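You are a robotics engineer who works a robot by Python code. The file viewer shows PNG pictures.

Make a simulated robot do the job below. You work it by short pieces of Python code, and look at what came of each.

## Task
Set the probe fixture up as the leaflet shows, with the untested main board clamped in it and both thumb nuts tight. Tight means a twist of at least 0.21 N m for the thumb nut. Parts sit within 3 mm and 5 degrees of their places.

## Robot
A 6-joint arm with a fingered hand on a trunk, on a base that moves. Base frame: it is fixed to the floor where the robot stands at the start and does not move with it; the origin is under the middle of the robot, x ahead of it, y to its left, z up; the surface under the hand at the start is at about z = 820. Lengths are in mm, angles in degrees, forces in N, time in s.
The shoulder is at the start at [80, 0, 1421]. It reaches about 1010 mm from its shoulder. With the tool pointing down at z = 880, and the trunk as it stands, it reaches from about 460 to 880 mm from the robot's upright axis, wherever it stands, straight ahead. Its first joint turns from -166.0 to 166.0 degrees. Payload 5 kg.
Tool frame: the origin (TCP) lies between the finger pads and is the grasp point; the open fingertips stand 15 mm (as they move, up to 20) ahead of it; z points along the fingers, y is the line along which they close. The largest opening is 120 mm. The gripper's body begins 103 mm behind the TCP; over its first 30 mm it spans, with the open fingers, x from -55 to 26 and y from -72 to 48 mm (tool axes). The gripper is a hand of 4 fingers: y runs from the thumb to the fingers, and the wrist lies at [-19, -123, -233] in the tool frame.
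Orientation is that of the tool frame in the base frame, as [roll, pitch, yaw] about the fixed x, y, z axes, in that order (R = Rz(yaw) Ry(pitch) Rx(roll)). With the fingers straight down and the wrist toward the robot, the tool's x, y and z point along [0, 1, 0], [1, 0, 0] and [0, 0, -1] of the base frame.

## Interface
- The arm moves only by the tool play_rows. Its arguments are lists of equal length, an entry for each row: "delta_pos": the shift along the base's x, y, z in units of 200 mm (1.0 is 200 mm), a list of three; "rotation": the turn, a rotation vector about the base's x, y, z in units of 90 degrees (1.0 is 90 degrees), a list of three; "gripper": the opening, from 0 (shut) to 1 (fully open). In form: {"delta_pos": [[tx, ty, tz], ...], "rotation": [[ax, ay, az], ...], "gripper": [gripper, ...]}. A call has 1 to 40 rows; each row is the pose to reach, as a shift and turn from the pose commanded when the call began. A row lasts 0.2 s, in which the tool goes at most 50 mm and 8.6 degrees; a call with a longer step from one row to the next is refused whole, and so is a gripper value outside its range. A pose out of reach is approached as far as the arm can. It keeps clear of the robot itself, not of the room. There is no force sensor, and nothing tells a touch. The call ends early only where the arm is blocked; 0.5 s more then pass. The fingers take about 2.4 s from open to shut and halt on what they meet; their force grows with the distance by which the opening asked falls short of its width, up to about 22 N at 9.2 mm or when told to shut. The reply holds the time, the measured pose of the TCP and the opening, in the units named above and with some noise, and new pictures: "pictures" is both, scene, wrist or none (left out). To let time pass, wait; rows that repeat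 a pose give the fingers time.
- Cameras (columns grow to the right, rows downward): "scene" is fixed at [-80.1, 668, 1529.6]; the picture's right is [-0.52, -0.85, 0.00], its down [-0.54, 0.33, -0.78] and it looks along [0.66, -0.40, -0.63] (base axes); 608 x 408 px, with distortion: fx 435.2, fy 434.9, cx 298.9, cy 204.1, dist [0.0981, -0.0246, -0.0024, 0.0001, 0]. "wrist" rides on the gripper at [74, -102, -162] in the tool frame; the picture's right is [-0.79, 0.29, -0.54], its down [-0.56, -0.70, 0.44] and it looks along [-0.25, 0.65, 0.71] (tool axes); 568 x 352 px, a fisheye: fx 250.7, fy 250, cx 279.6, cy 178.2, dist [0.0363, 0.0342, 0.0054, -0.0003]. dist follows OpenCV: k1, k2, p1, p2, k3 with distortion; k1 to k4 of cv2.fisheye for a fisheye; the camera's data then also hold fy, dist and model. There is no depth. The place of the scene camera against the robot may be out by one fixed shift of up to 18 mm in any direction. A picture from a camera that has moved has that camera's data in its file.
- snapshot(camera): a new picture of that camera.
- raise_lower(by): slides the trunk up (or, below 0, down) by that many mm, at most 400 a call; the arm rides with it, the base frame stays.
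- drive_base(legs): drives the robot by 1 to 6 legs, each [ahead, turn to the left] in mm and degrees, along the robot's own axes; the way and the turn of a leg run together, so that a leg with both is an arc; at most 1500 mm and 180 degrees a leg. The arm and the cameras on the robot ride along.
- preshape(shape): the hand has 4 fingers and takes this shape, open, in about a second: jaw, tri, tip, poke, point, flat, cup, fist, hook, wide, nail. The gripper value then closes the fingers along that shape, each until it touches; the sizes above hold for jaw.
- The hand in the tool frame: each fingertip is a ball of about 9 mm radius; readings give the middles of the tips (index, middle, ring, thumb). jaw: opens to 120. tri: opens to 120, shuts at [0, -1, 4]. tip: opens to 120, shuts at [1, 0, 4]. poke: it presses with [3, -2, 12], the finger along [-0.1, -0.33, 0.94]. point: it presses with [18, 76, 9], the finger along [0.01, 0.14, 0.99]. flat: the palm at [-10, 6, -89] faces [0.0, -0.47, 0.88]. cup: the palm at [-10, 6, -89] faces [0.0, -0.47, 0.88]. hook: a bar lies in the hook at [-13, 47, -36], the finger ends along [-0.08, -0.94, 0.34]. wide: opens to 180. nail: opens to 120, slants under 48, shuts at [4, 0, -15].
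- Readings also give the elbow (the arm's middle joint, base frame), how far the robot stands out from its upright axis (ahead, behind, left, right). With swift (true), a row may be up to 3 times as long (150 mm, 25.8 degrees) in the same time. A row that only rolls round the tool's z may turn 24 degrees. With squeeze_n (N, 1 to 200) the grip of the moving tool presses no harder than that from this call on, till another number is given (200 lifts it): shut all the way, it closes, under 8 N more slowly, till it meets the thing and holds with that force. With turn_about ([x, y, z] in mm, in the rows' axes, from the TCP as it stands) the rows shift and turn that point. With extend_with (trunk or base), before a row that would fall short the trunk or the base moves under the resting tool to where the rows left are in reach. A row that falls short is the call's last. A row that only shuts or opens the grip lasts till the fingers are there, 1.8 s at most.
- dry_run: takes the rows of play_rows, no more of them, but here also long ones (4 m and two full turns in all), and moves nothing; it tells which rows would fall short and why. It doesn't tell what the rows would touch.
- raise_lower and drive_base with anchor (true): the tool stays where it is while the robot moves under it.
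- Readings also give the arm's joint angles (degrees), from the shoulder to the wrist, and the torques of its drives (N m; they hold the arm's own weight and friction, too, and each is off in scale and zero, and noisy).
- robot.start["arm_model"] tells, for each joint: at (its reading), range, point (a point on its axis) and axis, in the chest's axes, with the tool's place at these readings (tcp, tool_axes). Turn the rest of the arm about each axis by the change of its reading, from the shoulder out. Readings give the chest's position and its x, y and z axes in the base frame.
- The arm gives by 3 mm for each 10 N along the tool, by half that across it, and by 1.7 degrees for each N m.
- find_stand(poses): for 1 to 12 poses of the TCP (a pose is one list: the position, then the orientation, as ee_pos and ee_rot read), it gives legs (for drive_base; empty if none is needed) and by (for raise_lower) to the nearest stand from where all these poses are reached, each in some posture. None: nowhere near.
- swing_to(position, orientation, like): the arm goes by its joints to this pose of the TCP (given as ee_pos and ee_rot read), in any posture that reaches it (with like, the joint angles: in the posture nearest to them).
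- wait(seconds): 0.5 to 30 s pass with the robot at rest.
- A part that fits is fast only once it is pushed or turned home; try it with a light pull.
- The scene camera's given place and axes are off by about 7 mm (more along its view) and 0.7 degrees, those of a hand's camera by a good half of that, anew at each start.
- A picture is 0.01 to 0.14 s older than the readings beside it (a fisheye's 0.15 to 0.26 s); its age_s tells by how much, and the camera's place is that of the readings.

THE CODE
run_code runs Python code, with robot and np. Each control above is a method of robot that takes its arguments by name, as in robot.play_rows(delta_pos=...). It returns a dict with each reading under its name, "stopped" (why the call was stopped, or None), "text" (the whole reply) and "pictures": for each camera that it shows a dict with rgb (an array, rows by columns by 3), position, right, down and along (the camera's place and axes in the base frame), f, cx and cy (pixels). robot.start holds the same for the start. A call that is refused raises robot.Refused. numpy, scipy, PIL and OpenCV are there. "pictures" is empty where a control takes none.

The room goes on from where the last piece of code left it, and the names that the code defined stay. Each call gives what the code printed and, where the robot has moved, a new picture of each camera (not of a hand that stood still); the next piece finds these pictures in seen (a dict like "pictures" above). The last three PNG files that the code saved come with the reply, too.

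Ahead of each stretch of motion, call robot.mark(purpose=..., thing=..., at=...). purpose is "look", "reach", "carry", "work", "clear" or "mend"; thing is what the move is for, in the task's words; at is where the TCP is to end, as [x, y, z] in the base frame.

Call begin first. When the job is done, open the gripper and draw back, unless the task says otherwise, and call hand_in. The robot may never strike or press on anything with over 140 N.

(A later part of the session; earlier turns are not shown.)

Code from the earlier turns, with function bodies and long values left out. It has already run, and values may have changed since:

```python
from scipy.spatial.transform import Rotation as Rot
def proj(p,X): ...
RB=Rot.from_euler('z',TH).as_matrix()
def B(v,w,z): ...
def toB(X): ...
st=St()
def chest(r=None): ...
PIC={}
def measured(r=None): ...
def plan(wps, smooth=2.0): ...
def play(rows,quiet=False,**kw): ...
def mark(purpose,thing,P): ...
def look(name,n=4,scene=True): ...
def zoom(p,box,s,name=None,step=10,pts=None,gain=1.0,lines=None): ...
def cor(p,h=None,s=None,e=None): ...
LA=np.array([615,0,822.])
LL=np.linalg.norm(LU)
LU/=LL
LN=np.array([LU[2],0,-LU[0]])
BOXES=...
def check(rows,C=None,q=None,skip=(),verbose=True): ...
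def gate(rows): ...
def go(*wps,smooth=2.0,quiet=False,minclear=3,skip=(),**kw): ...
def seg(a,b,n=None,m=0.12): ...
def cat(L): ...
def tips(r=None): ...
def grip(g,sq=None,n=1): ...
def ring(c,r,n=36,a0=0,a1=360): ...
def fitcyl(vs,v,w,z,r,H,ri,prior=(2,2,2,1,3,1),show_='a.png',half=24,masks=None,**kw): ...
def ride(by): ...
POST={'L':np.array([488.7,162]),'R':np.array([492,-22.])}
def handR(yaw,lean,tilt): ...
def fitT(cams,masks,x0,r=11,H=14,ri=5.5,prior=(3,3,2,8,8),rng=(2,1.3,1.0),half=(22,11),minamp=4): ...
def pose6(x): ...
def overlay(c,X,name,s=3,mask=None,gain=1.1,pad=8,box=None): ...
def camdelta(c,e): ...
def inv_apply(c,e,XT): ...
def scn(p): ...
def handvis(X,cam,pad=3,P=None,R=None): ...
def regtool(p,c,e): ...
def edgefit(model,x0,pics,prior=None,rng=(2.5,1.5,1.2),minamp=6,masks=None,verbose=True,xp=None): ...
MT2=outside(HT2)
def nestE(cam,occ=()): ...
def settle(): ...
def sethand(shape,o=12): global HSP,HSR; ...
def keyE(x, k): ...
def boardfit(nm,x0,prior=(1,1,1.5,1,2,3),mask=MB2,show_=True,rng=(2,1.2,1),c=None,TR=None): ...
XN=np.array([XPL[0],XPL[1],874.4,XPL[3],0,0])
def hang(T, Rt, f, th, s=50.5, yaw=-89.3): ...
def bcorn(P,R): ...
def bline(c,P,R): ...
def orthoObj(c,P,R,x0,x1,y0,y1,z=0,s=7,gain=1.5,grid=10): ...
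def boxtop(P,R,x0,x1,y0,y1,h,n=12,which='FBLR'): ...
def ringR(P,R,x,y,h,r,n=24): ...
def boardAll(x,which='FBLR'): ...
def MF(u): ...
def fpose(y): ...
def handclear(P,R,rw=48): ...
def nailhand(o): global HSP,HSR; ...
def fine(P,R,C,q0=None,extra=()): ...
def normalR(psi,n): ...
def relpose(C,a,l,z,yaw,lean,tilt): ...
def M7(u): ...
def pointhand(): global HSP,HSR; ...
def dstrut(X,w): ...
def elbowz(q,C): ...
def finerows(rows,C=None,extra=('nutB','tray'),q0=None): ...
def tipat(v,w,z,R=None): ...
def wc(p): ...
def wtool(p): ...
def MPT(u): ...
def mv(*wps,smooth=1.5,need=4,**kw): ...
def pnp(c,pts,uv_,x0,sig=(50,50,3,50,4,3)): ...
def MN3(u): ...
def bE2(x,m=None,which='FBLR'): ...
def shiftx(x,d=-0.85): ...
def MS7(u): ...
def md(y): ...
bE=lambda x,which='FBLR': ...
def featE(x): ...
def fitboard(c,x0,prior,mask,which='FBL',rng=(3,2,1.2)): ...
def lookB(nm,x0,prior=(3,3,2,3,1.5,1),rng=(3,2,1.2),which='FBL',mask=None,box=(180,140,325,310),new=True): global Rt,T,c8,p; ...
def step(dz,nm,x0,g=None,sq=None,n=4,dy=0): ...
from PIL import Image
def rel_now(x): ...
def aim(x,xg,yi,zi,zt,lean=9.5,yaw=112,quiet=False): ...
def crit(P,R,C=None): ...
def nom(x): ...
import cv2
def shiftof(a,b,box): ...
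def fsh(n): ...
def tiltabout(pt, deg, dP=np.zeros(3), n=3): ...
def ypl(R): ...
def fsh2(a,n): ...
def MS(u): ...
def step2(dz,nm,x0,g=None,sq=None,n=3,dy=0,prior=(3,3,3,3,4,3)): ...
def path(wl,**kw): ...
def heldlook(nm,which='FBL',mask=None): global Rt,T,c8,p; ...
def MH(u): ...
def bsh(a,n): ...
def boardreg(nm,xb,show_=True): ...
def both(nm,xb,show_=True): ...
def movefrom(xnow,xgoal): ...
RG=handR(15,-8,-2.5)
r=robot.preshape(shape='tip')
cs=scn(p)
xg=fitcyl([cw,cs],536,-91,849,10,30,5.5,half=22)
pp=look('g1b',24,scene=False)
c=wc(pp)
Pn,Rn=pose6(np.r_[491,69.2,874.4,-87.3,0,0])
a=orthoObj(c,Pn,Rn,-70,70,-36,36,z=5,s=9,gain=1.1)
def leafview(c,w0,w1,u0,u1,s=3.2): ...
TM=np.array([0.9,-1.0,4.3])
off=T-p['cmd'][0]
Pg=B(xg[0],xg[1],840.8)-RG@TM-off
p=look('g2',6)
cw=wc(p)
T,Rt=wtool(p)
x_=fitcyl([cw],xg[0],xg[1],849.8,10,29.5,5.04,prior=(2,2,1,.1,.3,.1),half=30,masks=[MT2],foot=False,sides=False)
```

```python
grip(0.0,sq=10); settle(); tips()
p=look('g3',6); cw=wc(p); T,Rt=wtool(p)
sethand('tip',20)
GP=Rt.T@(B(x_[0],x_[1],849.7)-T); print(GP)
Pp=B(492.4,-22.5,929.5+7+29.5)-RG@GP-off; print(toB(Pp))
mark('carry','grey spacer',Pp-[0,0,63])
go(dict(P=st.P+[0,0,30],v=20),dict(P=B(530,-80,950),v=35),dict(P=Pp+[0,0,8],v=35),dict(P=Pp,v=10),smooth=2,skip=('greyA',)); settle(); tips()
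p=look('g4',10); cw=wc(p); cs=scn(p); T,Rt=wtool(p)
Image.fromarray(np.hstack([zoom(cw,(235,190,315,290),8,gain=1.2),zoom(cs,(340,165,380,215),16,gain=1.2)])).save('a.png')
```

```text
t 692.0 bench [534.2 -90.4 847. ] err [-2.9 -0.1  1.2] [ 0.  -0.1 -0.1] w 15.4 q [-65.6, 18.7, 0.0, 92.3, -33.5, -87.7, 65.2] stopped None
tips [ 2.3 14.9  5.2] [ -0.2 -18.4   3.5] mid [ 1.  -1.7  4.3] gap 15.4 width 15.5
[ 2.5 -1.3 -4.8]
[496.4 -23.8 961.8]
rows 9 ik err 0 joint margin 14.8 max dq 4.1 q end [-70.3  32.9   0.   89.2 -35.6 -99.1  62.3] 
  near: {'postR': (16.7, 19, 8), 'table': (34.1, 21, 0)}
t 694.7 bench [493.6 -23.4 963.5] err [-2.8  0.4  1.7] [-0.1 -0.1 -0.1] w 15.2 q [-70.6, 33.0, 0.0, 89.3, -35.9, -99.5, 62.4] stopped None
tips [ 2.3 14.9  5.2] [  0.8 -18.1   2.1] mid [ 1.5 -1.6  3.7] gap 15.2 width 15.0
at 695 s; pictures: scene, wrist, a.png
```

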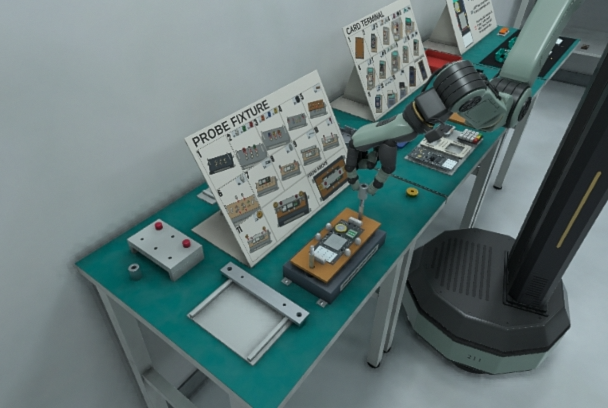

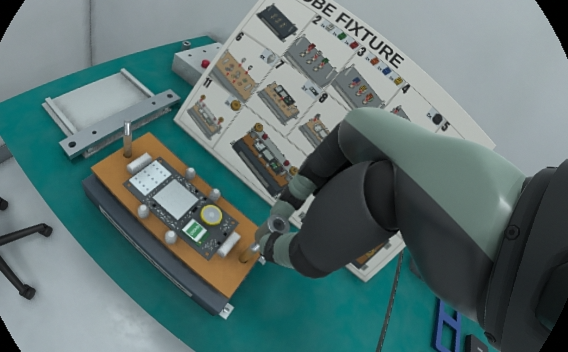

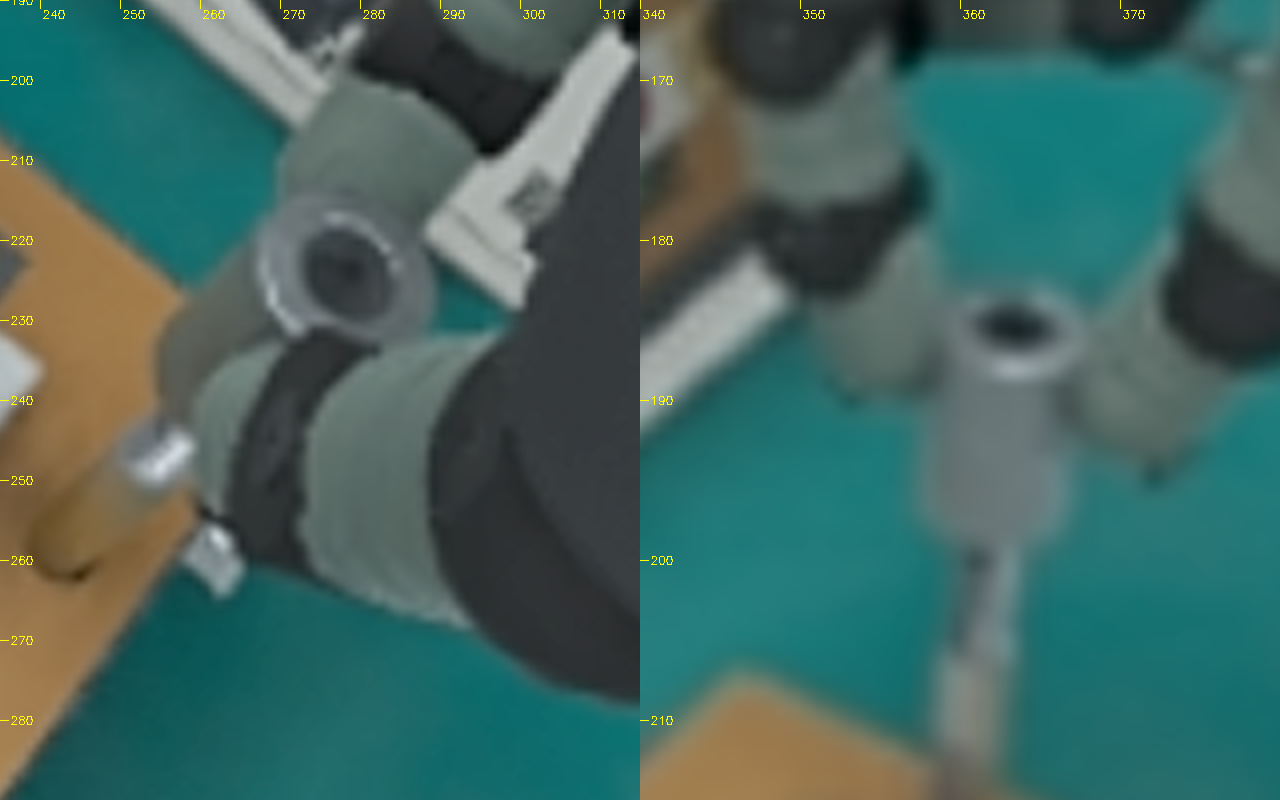

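```python
def polymask(polys,shape=(352,568)):
    m=np.zeros(shape,np.uint8)
    for pl in polys: cv2.fillPoly(m,[np.array(pl,np.int32)],1)
    def f(u):
        u=np.atleast_2d(u); return m[np.clip(u[:,1].round().astype(int),0,shape[0]-1),np.clip(u[:,0].round().astype(int),0,shape[1]-1)]==0
    return f
BODY=[(338,104),(380,104),(470,150),(568,160),(568,352),(440,352),(405,235),(372,232),(335,280),(310,282),(290,262),(292,225),(305,195),(335,160)]
MTH=polymask([BODY,[(257,246),(260,237),(268,231),(275,229),(283,231),(298,229),(300,272),(262,262)]])
MTI=polymask([BODY,[(257,246),(260,237),(268,231),(275,229),(283,231),(298,229),(300,272),(262,262)],[(252,232),(266,215),(268,203),(280,192),(300,160),(335,125),(340,170),(300,215),(292,232),(260,246)]])
BOCC=[((490.5,69.5,877),np.array([32,67,5]))]
def reg2(p,mask,occ=()):
    c=cor(p); X,Tt=nestE(c['position'],BOCC+list(occ)); XT=(X,Tt)
    e=edgefit(lambda e:[inv_apply(c,e,XT)],np.array([0,0,-2,0,0,0.]),[c],[3,3,3,.15,.15,.15],rng=(4,2.5,1.3,1),masks=[mask],minamp=4,verbose=False)
    cw=camdelta(c,e); T,Rt=regtool(p,c,e)
    s=scn(p); X,Tt=nestE(s['position'],BOCC+list(occ)); ok=handvis(X,s['position'],P=p['cmd'][0],R=p['cmd'][1])
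    es=edgefit(lambda e:[inv_apply(s,e,(X[ok],Tt[ok]))],np.zeros(6),[s],[.6,.6,.6,.02,.02,.02],rng=(1.3,1),masks=[None],minamp=4,verbose=False)
    print('ew',e.round(2),'es',es[:3].round(2),'tool-cmd',toB(T-p['cmd'][0]).round(2)); return cw,camdelta(s,es),T,Rt
cw,cs,T,Rt=reg2(p,MTI)
overlay(cw,nestE(cw['position'],BOCC)[0],'a.png',4,MTI,gain=1.1)
b=toB(T+Rt@GP-[0,0,29.5]); print(b)
xs=fitT([cw,cs],[MTH,None],[b[0],b[1],b[2],0,0],r=10,H=29.5,ri=5.1,half=(24,12)); print(xs,xs[:2]-POST['R'])
```

```text
ew [-1.1  0.3 -2.7  0.  -0.1  0. ] es [ 0.3  0.3 -0.5] tool-cmd [-2.1  0.  -0.6]
[492.3 -22.5 936.8]
fit [493.45, -21.85, 934.35, -1.17, -0.22] n [50, 72] mad px 0.13
[493.4 -21.8 934.3  -1.2  -0.2] [1.  0.7]
at 695 s; pictures: a.png, c.png
```

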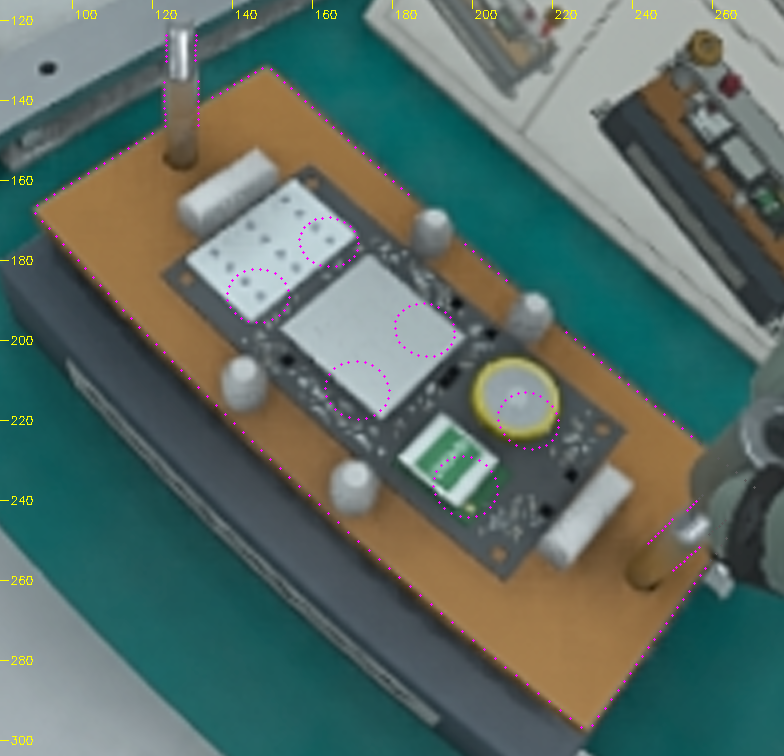

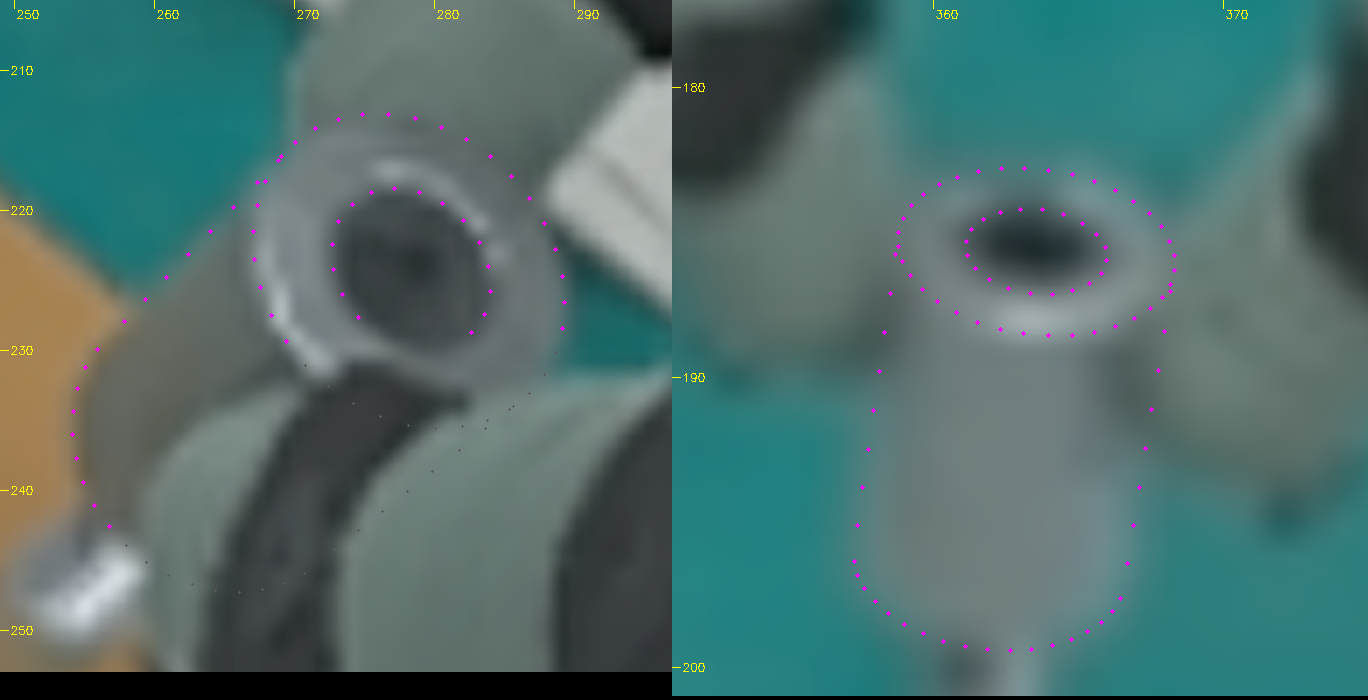

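```python
_nestE=nestE
def nestE(cam,occ=()):
    X,Tt=_nestE(cam,occ); Pn,Rn=pose6(XN); Y=(X-Pn)@Rn; k=~((np.abs(Y[:,0])<66)&(np.abs(Y[:,1])<32)); return X[k],Tt[k]
cw,cs,T,Rt=reg2(p,MTI)
xs=fitT([cw,cs],[MTH,None],xs,r=10,H=29.5,ri=5.1,half=(24,12)); print(xs,xs[:2]-POST['R'])
def upright(xs,post,z,frac=1.0):
    b=B(*xs[:3]); a=B(np.tan(np.radians(xs[3])),np.tan(np.radians(xs[4])),1); a/=np.linalg.norm(a)
    rv=np.cross(a,[0,0,1])*frac; D=Rot.from_rotvec(rv).as_matrix(); return B(post[0],post[1],z)+D@(st.P-b),D@st.R
Pa,Ra=upright(xs,POST['R']+[0.2,0.1],xs[2]-2); print(toB(Pa-st.P))
e0=measured()[0][2]-st.P[2]
go(dict(P=Pa,R=Ra,n=2),dict(P=Pa+[0,0,-9],v=5),smooth=1.0,skip=('postR',),quiet=True); e=measured()[0][2]-st.P[2]-e0; print('held up',e)
if e<2.8:
    go(dict(P=Pa+[0,0,-18],v=6),smooth=1.0,skip=('postR',)); settle(); print(st.r['joint torques'])
    p=look('g5',10); cw,cs,T,Rt=reg2(p,MTI)
    xs=fitT([cw,cs],[MTH,None],[POST['R'][0],POST['R'][1],xs[2]-20,0,0],r=10,H=29.5,ri=5.1,half=(24,12)); print(xs,xs[:2]-POST['R'])
```

```text
ew [-1.1  0.3 -2.7 -0.  -0.1  0. ] es [ 0.3  0.3 -0.5] tool-cmd [-2.1  0.  -0.6]
fit [493.46, -21.86, 934.29, -1.03, -0.16] n [50, 73] mad px 0.13
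[493.5 -21.9 934.3  -1.   -0.2] [1.  0.7]
[-0.3 -0.5 -2.1]
held up -1.0481481186230894
rows 3 ik err 0 joint margin 16.9 max dq 0.5 q end [-69.9  31.9   0.   87.8 -34.3 -97.3  63.8] 
  near: {}
t 697.4 bench [495.  -22.6 943.3] err [-1.   1.7  1.6] [-0.   0.  -0.1] w 17.7 q [-70.1, 32.0, 0.0, 87.8, -34.5, -97.8, 63.9] stopped None
[1.23, 25.47, 0.57, 8.67, -1.24, 1.03, -0.09]
ew [ 0.3  0.1 -2.6  0.1  0.  -0. ] es [ 0.3  0.3 -0.6] tool-cmd [-1.4  0.4 -0.7]
fit [492.75, -22.01, 914.89, 0.68, -0.11] n [52, 70] mad px 0.13
[492.8 -22.  914.9   0.7  -0.1] [0.3 0.5]
at 698 s; pictures: scene, wrist, c.png
```

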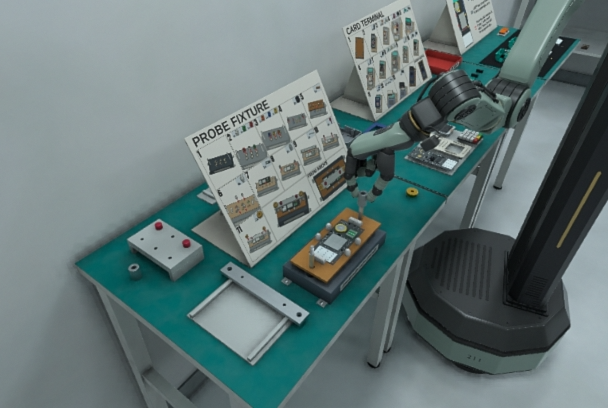

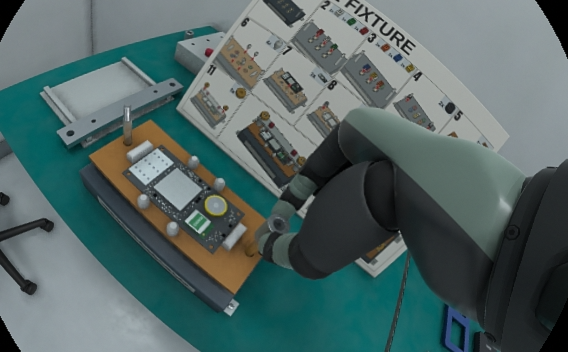

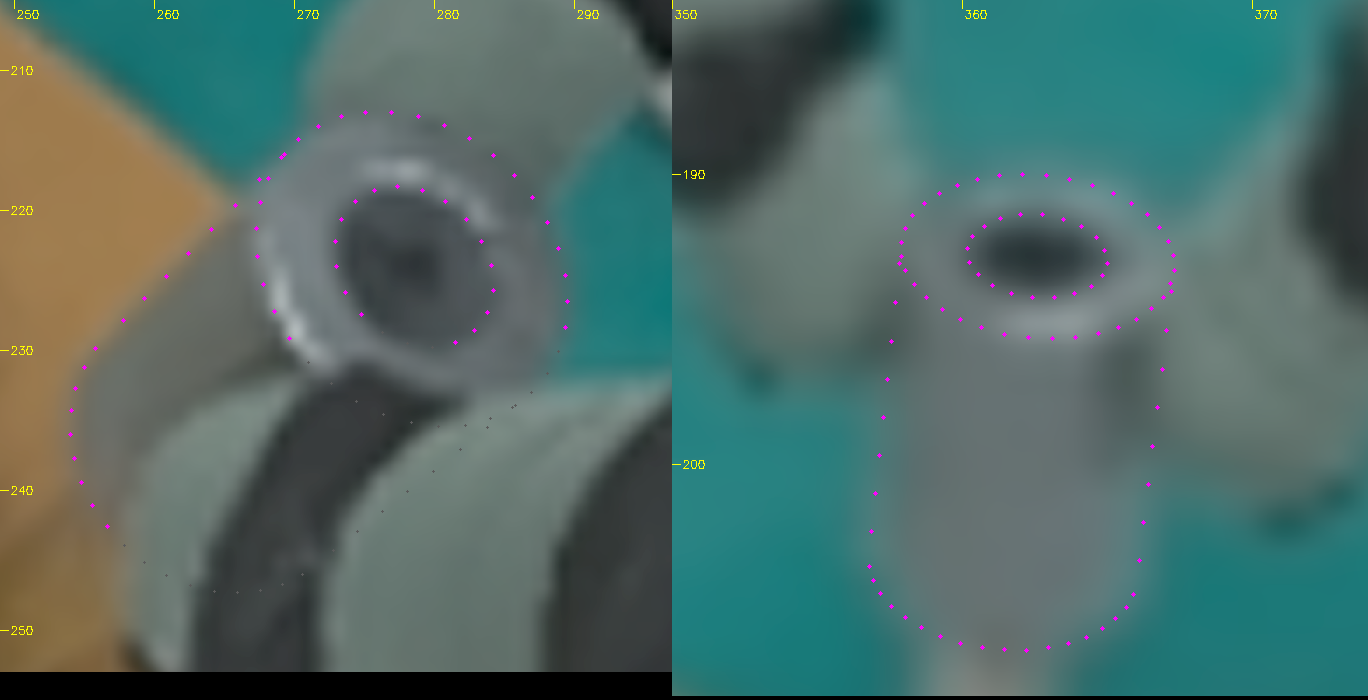

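```python
P0=st.P+B(-0.3,-0.4,0)-B(0,0,0); e0=1.6
go(dict(P=P0+[0,0,-2],n=1),dict(P=P0+[0,0,-10],v=4),smooth=1.0,skip=('postR',),quiet=True); settle(); e=measured()[0][2]-st.P[2]-e0; print('held up',e,st.r['joint torques']); tips()
p=look('g6',6); cw,cs,T,Rt=reg2(p,MTI)
xs=fitT([cw,cs],[MTH,None],[POST['R'][0],POST['R'][1],xs[2]-9,0,0],r=10,H=29.5,ri=5.1,half=(24,12),rng=(3,2,1.3,1)); print(xs,xs[:2]-POST['R'])
```

```text
held up 0.5648489427519734 [1.44, 25.27, 0.64, 8.71, -1.28, 0.93, -0.12]
tips [ 2.1 15.5  4.5] [  0.8 -18.1   2.7] mid [ 1.5 -1.3  3.6] gap 15.7 width 17.6
ew [-0.   0.9 -2.8  0.1  0.1 -0.1] es [ 0.4  0.3 -0.7] tool-cmd [-1.1  0.2 -1.4]
fit [492.24, -22.52, 904.41, 1.28, -1.82] n [51, 66] mad px 0.13
[492.2 -22.5 904.4   1.3  -1.8] [-0.2  0. ]
at 700 s; pictures: scene, wrist, c.png
```

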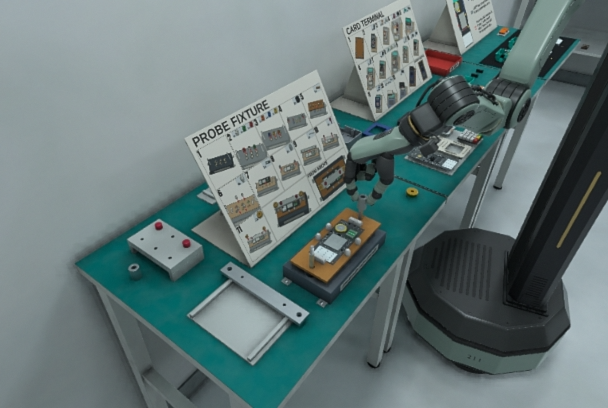

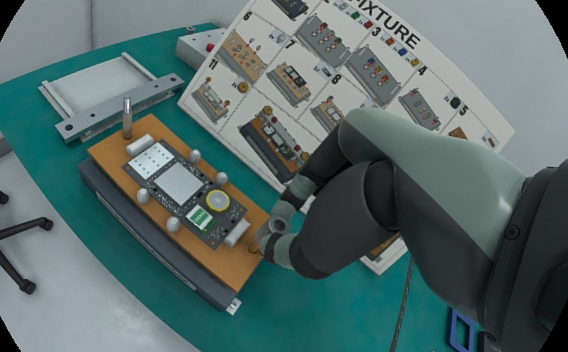

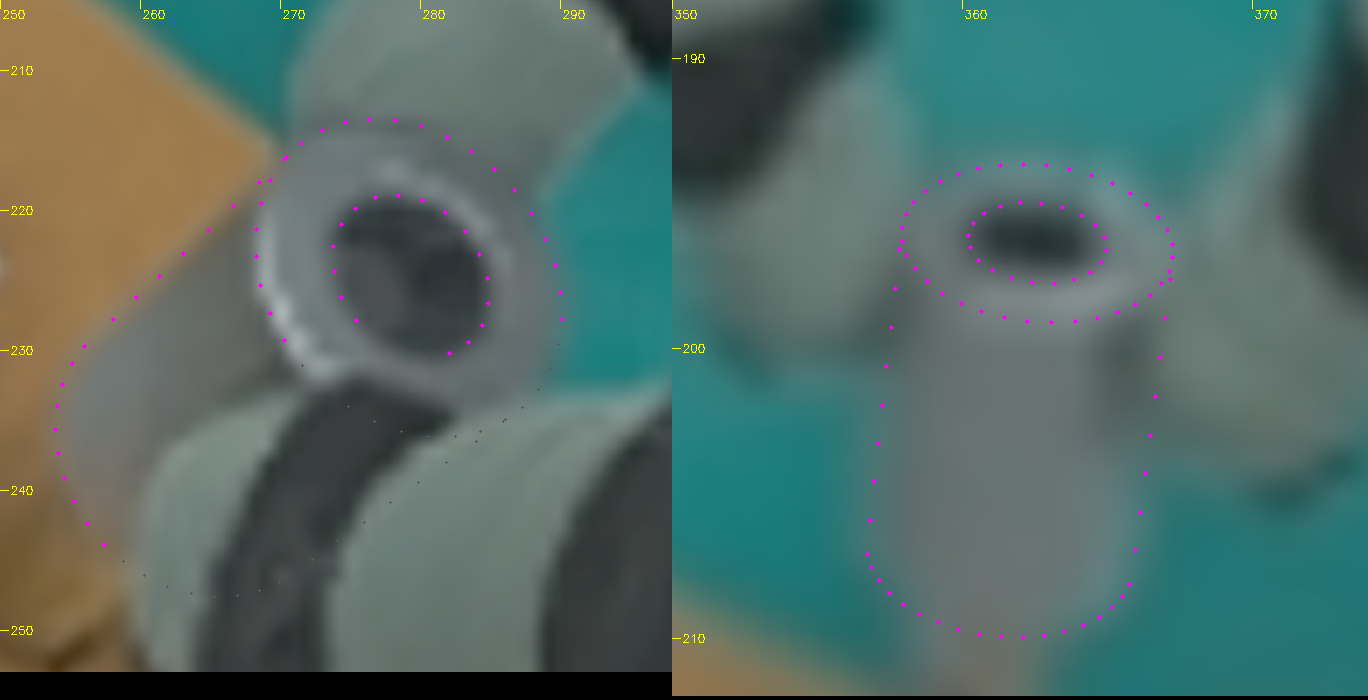

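```python
P0=st.P+B(-0.3,0.4,0)-B(0,0,0)
go(dict(P=P0+[0,0,-25],v=11),dict(P=P0+[0,0,-30.9],v=4),smooth=1.2,skip=('postR','nest','stopR','board')); print(st.r['joint torques'])
P1=st.P.copy()
mark('clear','grey spacer',P1+[0,0,55])
grip(0.3); sethand('tip',36)
go(dict(P=P1+[0,0,50],v=25),smooth=1.2,skip=('postR','nest','stopR','board')); settle()
p=look('g7',6); cw,cs,T,Rt=reg2(p,MTI)
xs=fitT([cw,cs],[None,None],[POST['R'][0],POST['R'][1],872.8,0,0],r=10,H=29.5,ri=0,half=(24,12),prior=(1,1,2,1,1),rng=(2,1.3,1)); print(xs,xs[:2]-POST['R'])
```

```text
rows 5 ik err 0 joint margin 19.3 max dq 1.3 q end [-70.   29.8   0.   84.1 -34.  -92.6  67.1] 
  near: {'base': (31.9, 19, 4)}
t 701.0 bench [493.2 -23.5 903. ] err [-2.2  0.8  2.2] [-0.   0.  -0.1] w 15.6 q [-70.2, 29.9, 0.0, 84.3, -34.2, -93.1, 67.1] stopped None
[0.98, 25.66, 0.77, 8.57, -1.4, 0.97, -0.09]
t 702.7 bench [493.1 -23.3 903.5] err [-2.4  0.9  2.7] [-0.   0.  -0.1] w 36.6 q [-70.2, 29.9, 0.0, 84.3, -34.2, -93.2, 67.1] stopped None
rows 4 ik err 0 joint margin 16.6 max dq 2.2 q end [-70.   32.4   0.   88.5 -34.4 -98.4  63.1] 
  near: {}
t 703.9 bench [493.5 -23.7 953.3] err [-2.   0.6  2.5] [ 0.1  0.1 -0.1] w 36.6 q [-70.1, 32.5, 0.0, 88.7, -34.6, -98.9, 63.2] stopped None
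ew [-0.1  0.1 -2.7  0.  -0.  -0. ] es [ 0.3  0.3 -0.6] tool-cmd [-1.2 -0.3 -0.7]
fit [492.55, -22.71, 872.67, -0.39, -0.28] n [52, 65] mad px 0.15
[492.6 -22.7 872.7  -0.4  -0.3] [ 0.1 -0.2]
at 704 s; pictures: scene, wrist, c.png
```

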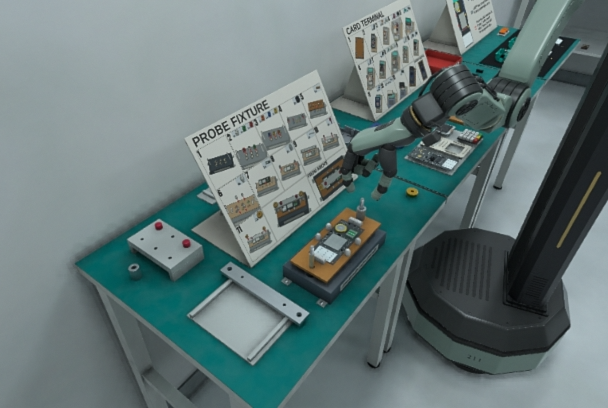

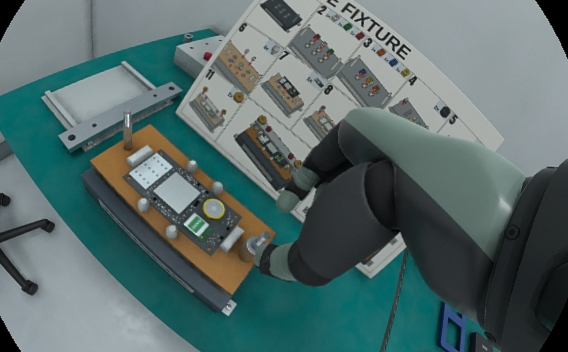

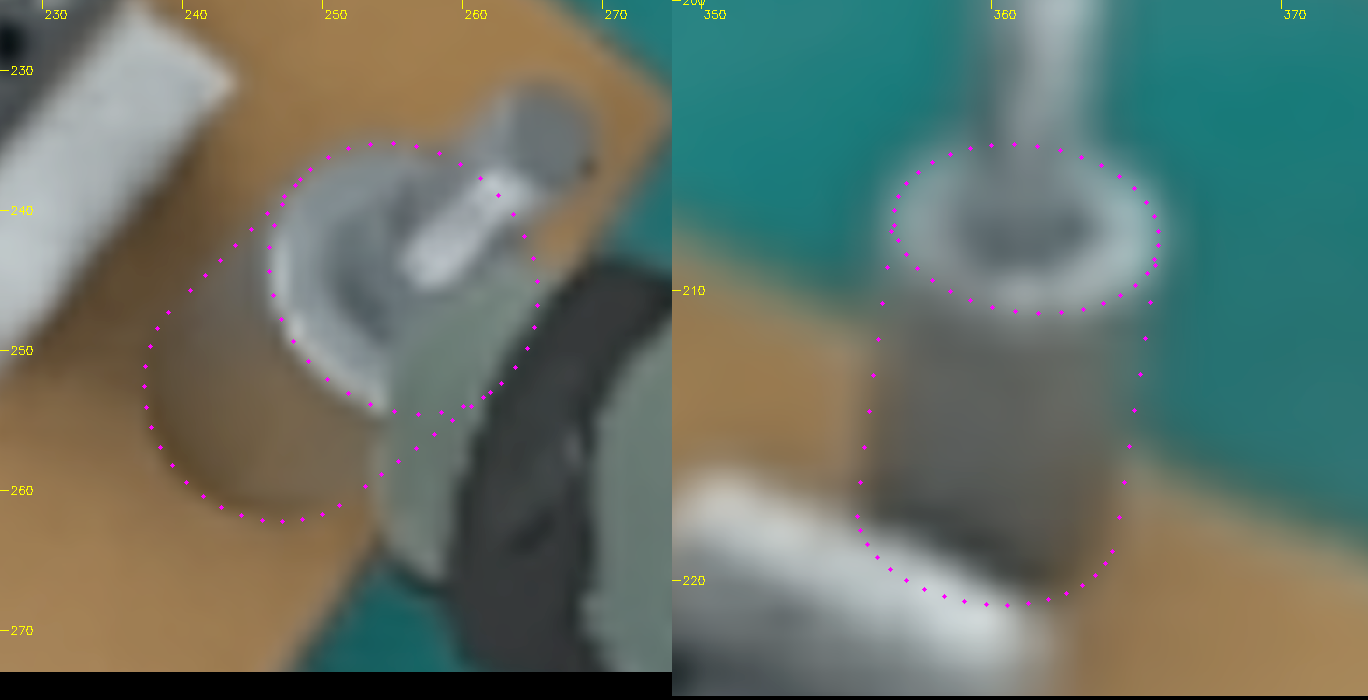

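```python
BOXES.pop('greyA',None); BOXES['spR']=([482,-33,872],[503,-12,903])
sethand('tip',50)
W3=[(500,-120,945,26,-5,-2.5),(545,-232,920,46,-3,-2.5),(630,-287,902,69,-1,-2.5),(720,-294,897,79,0,-2.5),(805,-287,892,83,1,-2.5),(858,-228,882,86,2,-2.5),(868,-174,866,87,2.5,-2.5)]
wp=path(W3,v=46,w=7.5); wp[3]['g']=0.42
rows=plan(wp,2.5); m,q=finerows(rows,extra=('nutB','tray','neigh','nutA')); check(rows)
Pn_=B(867.5,-170.5,833.5); print(fine(Pn_,handR(87,2.5,-2.5),chest(),q0=q,extra=('tray',)))
```

```text
fine: worst (19.9, 'leaf', 5, 956) row 9 of 18 lowest elbow 952 q end [-18.  39.   0.  62.  30. -75. -54.]
rows 18 ik err 0 joint margin 15.0 max dq 11.7 q end [-17.9  39.1   0.   62.1  29.8 -74.8 -53.8] 
  near: {'leaf': (19.9, 24, 9), 'wall': (19.9, 34, 17), 'postR': (23.7, 19, 0), 'tray': (24.9, 19, 13), 'nutB': (21.3, 20, 16), 'neigh': (9.0, 5, 9)}
(20.3, 'wall', 15, array([-18.2,  39.2,   0. ,  56.5,  30.5, -69.9, -56.5]))
at 704 s; pictures: none, as the robot has not moved
```

```python
mark('reach','thumb nut',Pn_)
gate(rows); play(rows); settle(); tips()
p=look('n1',10,scene=False); cw=wc(p); T,Rt=wtool(p); off=T-p['cmd'][0]; print(toB(off))
xn_=fitcyl([cw],865.5,-170.5,833,16,14,5,prior=(4,4,.5,1.5,.5,2),half=30); print(xn_)
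```

```text
t 708.6 bench [ 866.9 -173.   867.6] err [-1.1  1.   1.6] [-0.1  0.2 -0.2] w 49.2 q [-17.9, 38.9, 0.0, 62.8, 29.8, -75.2, -53.3] stopped None
tips [ 0.1 34.   5.1] [  0.4 -35.8   4.4] mid [ 0.2 -0.9  4.8] gap 51.8 width 49.2
[-0.5  1.2  0. ]
fit [866.59, -169.27, 833.01, 14.95, 14.02, 4.07] n [67] mad px 0.13
[ 866.6 -169.3  833.    14.9   14.     4.1]
at 709 s; pictures: scene, wrist, a.png
```

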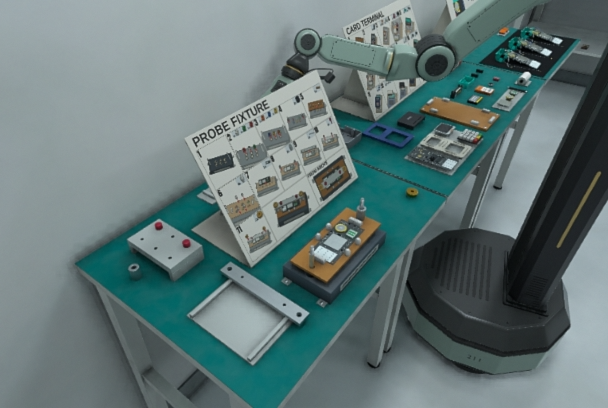

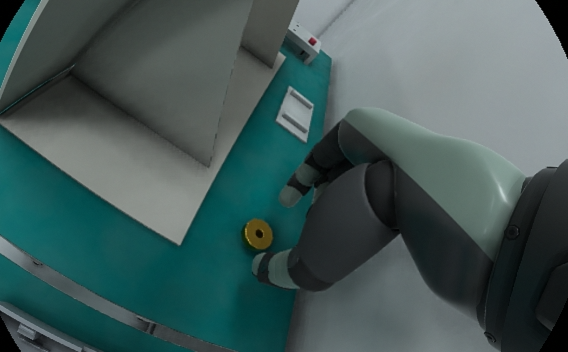

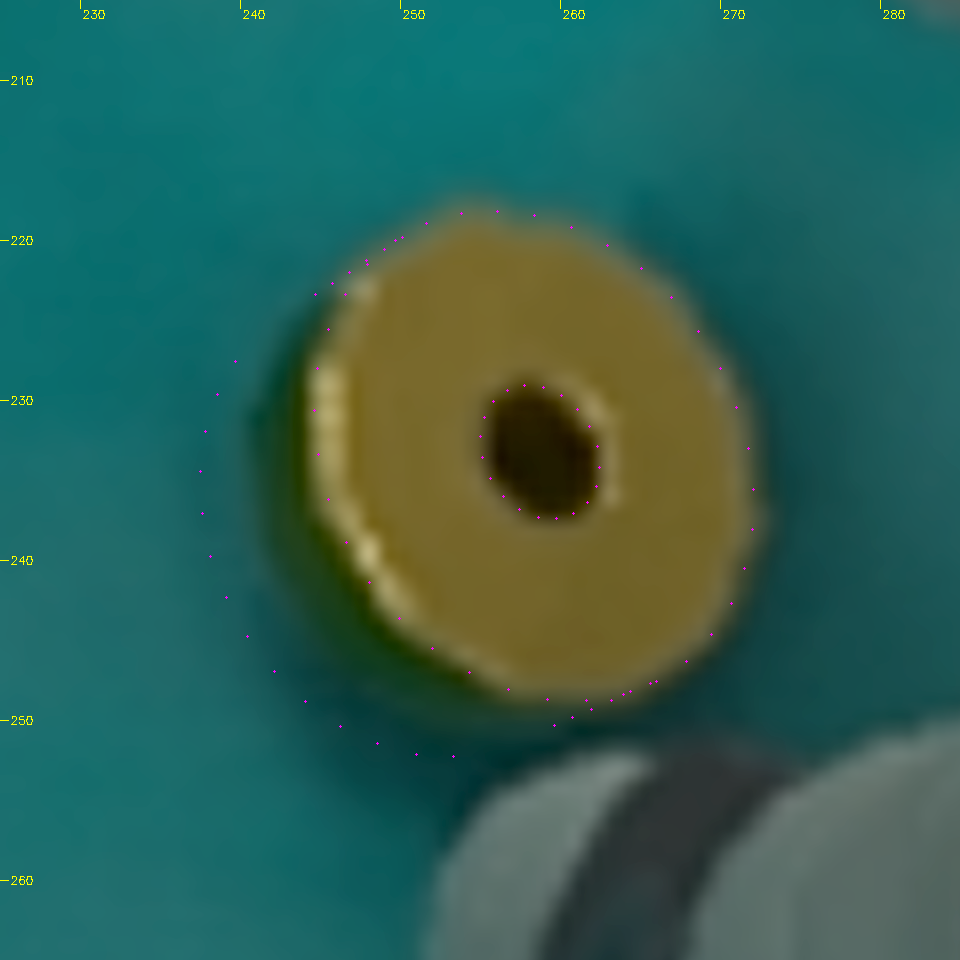

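```python
def viewsof(X,names,minsize=0):
    out=[]
    for k in names:
        q_=PIC[k]
        try: c=wc(q_)
        except Exception: continue
        d=X-c['position']; L=np.linalg.norm(d)
        if d@c['along']/L<0.35: continue
        u=proj(c,X[None])[0]
        if not(20<u[0]<548 and 20<u[1]<332): continue
        if not MN3(u)[0]: continue
        out.append((round(L),k,u.round(0),round(np.degrees(np.arcsin(-d[2]/L)))))
    return sorted(out,key=lambda a:a[0])
vb=viewsof(B(866,-170,828),list(PIC.keys())); va=viewsof(B(467,-237.5,828),list(PIC.keys()))
print(vb[:14]); print(va[:14])
ims=[]
for L,k,u,el in vb[:5]+va[:5]:
    h=int(250*26/L)+2; im=zoom(wc(PIC[k]),(u[0]-h,u[1]-h,u[0]+h,u[1]+h),8,gain=1.5); im=cv2.resize(im,(290,290),interpolation=cv2.INTER_CUBIC); cv2.putText(im,'%s %d'%(k,el),(5,280),0,0.6,(255,255,255)); ims.append(im)
Image.fromarray(np.vstack([np.hstack(ims[:5]),np.hstack(ims[5:])])).save('a.png')
```

```text
[(158, 'K12', array([192., 275.]), 56), (166, 'BE6', array([294., 325.]), 44), (184, 'K11', array([178., 268.]), 60), (239, 'n1', array([255., 235.]), 54), (268, 'k47', array([256., 240.]), 57), (268, 'k48', array([256., 240.]), 57), (269, 'k49', array([256., 240.]), 57), (280, 'G6', array([275., 185.]), 47), (285, 'G3', array([271., 182.]), 48), (395, 'R3', array([304.,  78.]), 25), (396, 'R2', array([306.,  78.]), 25), (401, 'K2', array([163.,  29.]), 27), (409, 'G2', array([224., 222.]), 62), (413, 'K1', array([157.,  46.]), 30)]
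[(173, 'Y2', array([108., 327.]), 85), (247, 'K2', array([360., 288.]), 47), (464, 'Y6', array([304.,  84.]), 27), (465, 'Y8', array([316.,  92.]), 27), (468, 'Y7', array([314.,  93.]), 27), (471, 'Y5', array([302.,  97.]), 27), (475, 'Wh5', array([328., 100.]), 26), (476, 'Wh4', array([323., 101.]), 27), (476, 'Wh8', array([331., 110.]), 26), (480, 'Wh10', array([313., 107.]), 24), (482, 'Wh9', array([311., 108.]), 24), (484, 'Y9', array([304., 104.]), 30), (486, 'F0', array([300.,  86.]), 28), (502, 'B6', array([316.,  81.]), 25)]
at 709 s; pictures: a.png
```

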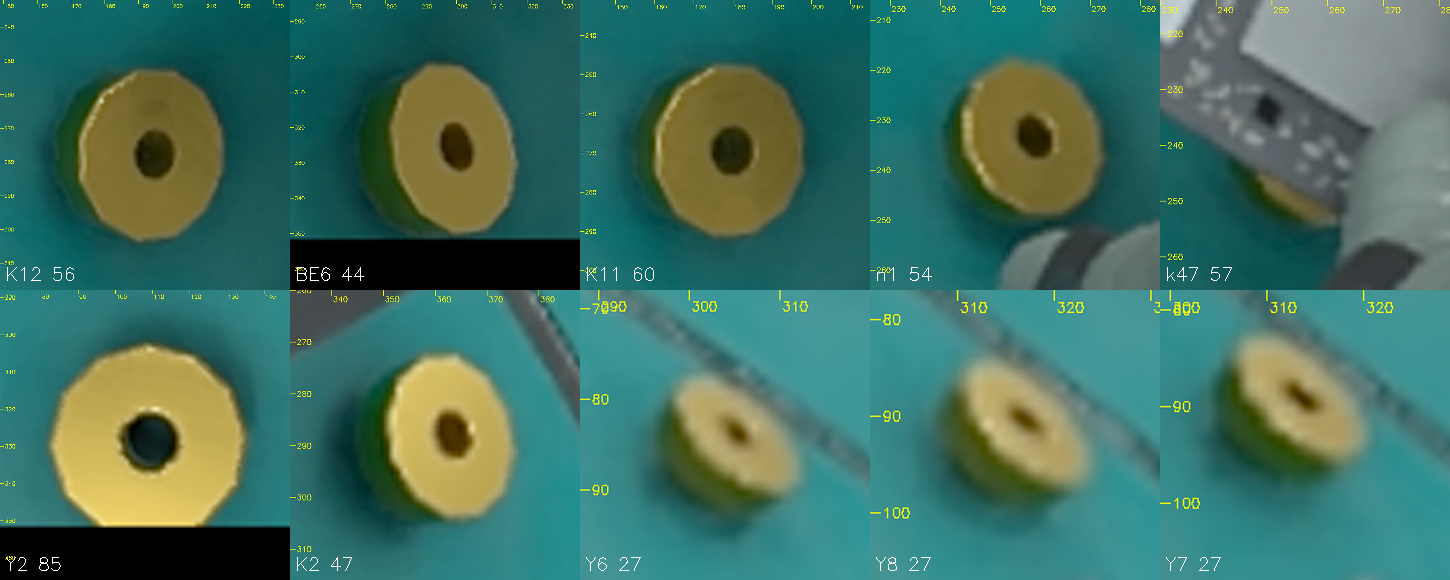

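```python
def nutE(x,cam,r=15.3,H=8.0,ri=4.1,foot=True):
    # x: v,w,z of the top face's middle, turn of the corners
    c=B(*x[:3]); t=np.radians(x[3]+30*np.arange(13)); V=c+r*np.c_[np.cos(t),np.sin(t),0*t]; E=[ring(c,ri,20)]
    for a,b in zip(V[:-1],V[1:]):
        E.append(seg(a+(b-a)*0.2,a+(b-a)*0.8,3)); n=(a+b)/2-c; n/=np.linalg.norm(n); dv=cam-(a+b)/2; dv[2]=0; dv/=np.linalg.norm(dv)
        if foot and n@dv>0.35: E.append(seg(a+(b-a)*0.2-[0,0,H],a+(b-a)*0.8-[0,0,H],3))
    return cat(E)
cams=[wc(PIC[k]) for k in ('K12','BE6','K11','n1')]
best=None
for a0 in (0,10,20):
    x=np.array([866,-170,833,a0,15.3,8,4.1])
    try:
        xs_=[edgefit(lambda y:[nutE([y[0],y[1],833,y[2]],c['position'],y[3],y[4],y[5],foot=False)],[866,-170,a0,15.3,8,4.1],[c],[4,4,10,1,.1,.5],rng=(4,2.5,1.5,1),verbose=False) for c in cams]
        print(a0,np.round(xs_,2).tolist())
    except Exception as e: print(e)
print([toB(c['position']).round(0) for c in cams])
for c,y in zip(cams,xs_):
    d=toB(c['position'])-[y[0],y[1],833]; print('shift per mm of z',(d[:2]/d[2]).round(2))
    for H in (6,8,10):
        a=np.arctan2(*(c['position']-B(y[0],y[1],833))[[1,0]])
        print(edgefit(lambda h:[ring(B(y[0],y[1],833-h[0]),y[3]*0.985,12,np.degrees(a)-40,np.degrees(a)+40)],[H],[c],[5],rng=(1.5,1),verbose=False,minamp=3).round(1),end=' ')
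```

```text
0 [[866.13, -171.89, 1.57, 15.18, 8.0, 4.23], [866.79, -171.07, 1.74, 15.3, 8.0, 4.2], [865.69, -171.03, 1.43, 15.17, 8.0, 4.23], [866.58, -169.25, -0.22, 15.37, 8.0, 4.07]]
10 [[866.14, -171.88, 2.04, 15.18, 8.0, 4.23], [866.78, -171.08, 1.98, 15.29, 8.0, 4.2], [865.7, -171.03, 2.03, 15.17, 8.0, 4.23], [866.58, -169.24, 1.04, 15.37, 8.0, 4.08]]
20 [[866.15, -171.88, 30.42, 15.18, 8.0, 4.23], [866.78, -171.07, 30.97, 15.3, 8.0, 4.2], [865.7, -171.03, 31.01, 15.17, 8.0, 4.25], [866.58, -169.24, 29.25, 15.38, 8.0, 4.07]]
[array([ 808., -235.,  960.]), array([ 769., -239.,  944.]), array([ 807., -241.,  987.]), array([ 782., -282., 1022.])]
shift per mm of z [-0.5 -0.5]
[7.9] [8.1] [8.2] shift per mm of z [-0.9 -0.6]
[7.6] [8.] [8.7] shift per mm of z [-0.4 -0.5]
[7.5] [7.6] [7.6] shift per mm of z [-0.5 -0.6]
[7.4] [7.5] [7.5]
at 709 s; pictures: none, as the robot has not moved
```

```python
TMn=np.array([0.6,-1.2,4.4]); RN=handR(86.5,2.5,-1.5)
off=B(-1.2,0.3,-0.6)-B(0,0,0)
Pg=B(866.5,-169.8,830.2)-RN@TMn-off; print(toB(Pg))
mark('reach','thumb nut',Pg)
mv(dict(P=Pg+[0,0,14],R=RN,g=0.36,v=14),dict(P=Pg,v=7),smooth=1.3,need=-30)
grip(0.0,sq=9); settle(); tips(); print(st.r['joint torques'])
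mark('carry','thumb nut',B(490,-125,834))
mv(dict(P=Pg+[0,0,20],v=10),smooth=1.2,need=-30); settle(); tips()
p=look('n2',8,scene=False); cw=wc(p); T,Rt=wtool(p)
Image.fromarray(zoom(cw,(235,185,315,275),9,gain=1.3)).save('a.png')
```

```text
[ 868.2 -169.   835.3]
fine: worst (6.9, 'nutB', 0, 1069) row 3 of 5 lowest elbow 1067 q end [-19.  40.   0.  56.  29. -70. -55.]
t 710.3 bench [ 866.2 -168.9  837.2] err [-2.   0.1  1.9] [ 0.2 -0.  -0.1] w 46.1 q [-18.7, 39.2, 0.0, 57.3, 29.1, -70.6, -54.7] stopped None
t 712.4 bench [ 866.1 -169.   837.2] err [-2.   0.   1.9] [ 0.1 -0.2 -0.2] w 24.9 q [-18.7, 39.2, 0.0, 57.4, 29.1, -70.6, -54.7] stopped None
tips [ 0.1 20.7  6.1] [  0.1 -21.7   2.8] mid [ 0.1 -0.5  4.4] gap 24.5 width 24.9
[1.0, 29.03, 0.71, 9.37, 1.01, 0.89, -0.05]
fine: worst (6.9, 'nutB', 0, 1069) row 0 of 4 lowest elbow 1069 q end [-19.  40.   0.  59.  29. -73. -54.]
t 714.2 bench [ 866.4 -167.9  857.4] err [-1.7  1.2  2.1] [ 0.1 -0.2 -0.2] w 24.9 q [-18.7, 39.4, 0.0, 60.4, 28.6, -73.3, -53.1] stopped None
tips [ 0.1 20.7  6.1] [  0.1 -21.7   2.8] mid [ 0.1 -0.5  4.4] gap 24.5 width 24.9
at 715 s; pictures: scene, wrist, a.png
```

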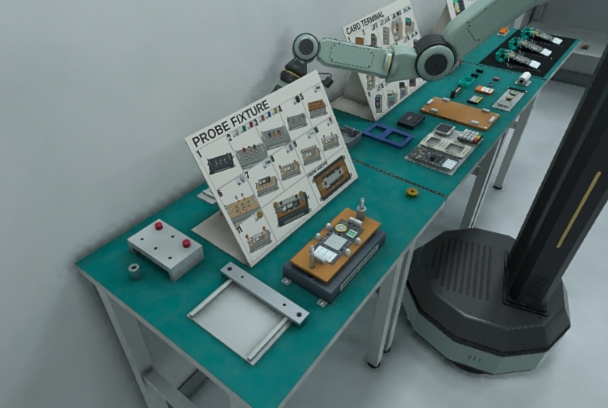

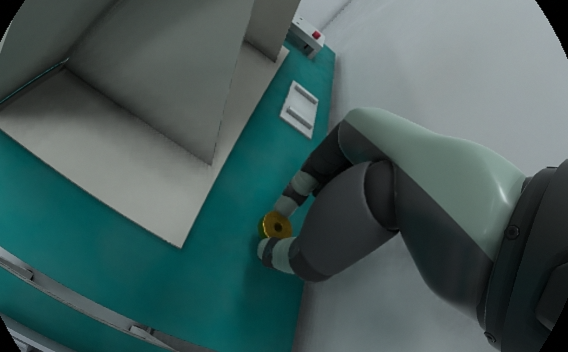

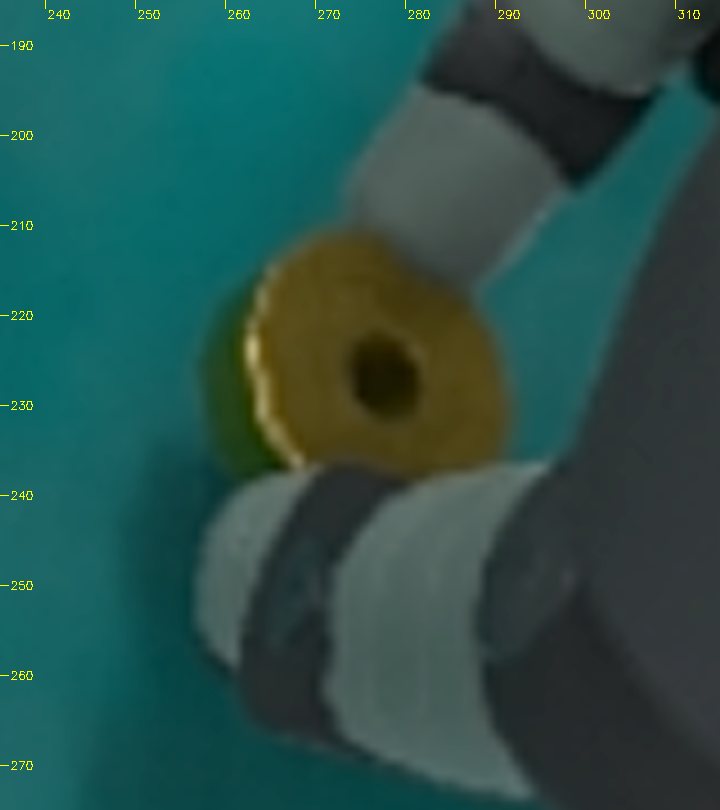

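```python
sethand('tip',30)
W4=[(858,-228,880,86,2.5,-1.5),(805,-287,890,83,2.5,-1.5),(720,-294,895,79,2.5,-1.5),(630,-287,897,69,2.5,-1.5),(545,-225,892,48,2.5,-1.5),(497,-135,872,30,2.5,-1.5),(492,-125,848,28,2.5,-1.5)]
wp=path(W4,v=42,w=7); wp[-1]['v']=20; wp.append(dict(P=B(492,-125,836.3),v=6))
rows=plan(wp,2.3); m,q=finerows(rows,extra=('tray','neigh','nutA','base')); em,mm,worst,q=check(rows,skip=('nutB',))
assert m>8 and worst['neigh'][0]>3
mark('carry','thumb nut',B(492,-125,836.3))
gate(rows); play(rows); settle(); tips(); print(st.r['joint torques'])
p=look('n3',8); cw=wc(p); T,Rt=wtool(p); print(toB(T-p['cmd'][0]))
Image.fromarray(np.hstack([zoom(cw,(235,185,315,275),8,gain=1.3),zoom(scn(p),(365,185,405,230),16,gain=1.2)])).save('a.png')
```

```text
fine: worst (21.0, 'wall', 15, 1064) row 0 of 19 lowest elbow 952 q end [-70.  15.   0.  96. -33. -91.  51.]
rows 19 ik err 0 joint margin 21.1 max dq 12.3 q end [-69.7  15.5   0.   96.4 -33.5 -91.2  51.1] 
  near: {'leaf': (22.2, 24, 7), 'wall': (21.0, 34, 0), 'tray': (25.7, 19, 3), 'neigh': (9.6, 5, 8), 'table': (20.4, 21, 18)}
t 718.7 bench [ 489.  -124.5  838. ] err [-3.   0.5  1.7] [-0.   0.1  0.4] w 24.9 q [-69.9, 15.4, 0.0, 97.0, -33.3, -91.5, 50.8] stopped None
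tips [ 0.1 20.7  6.1] [  0.1 -21.7   2.8] mid [ 0.1 -0.5  4.4] gap 24.5 width 24.9
[1.29, 19.84, 0.44, 8.64, -1.4, 0.9, -0.06]
[-0.1 -2.  -1.3]
at 719 s; pictures: scene, wrist, a.png
```

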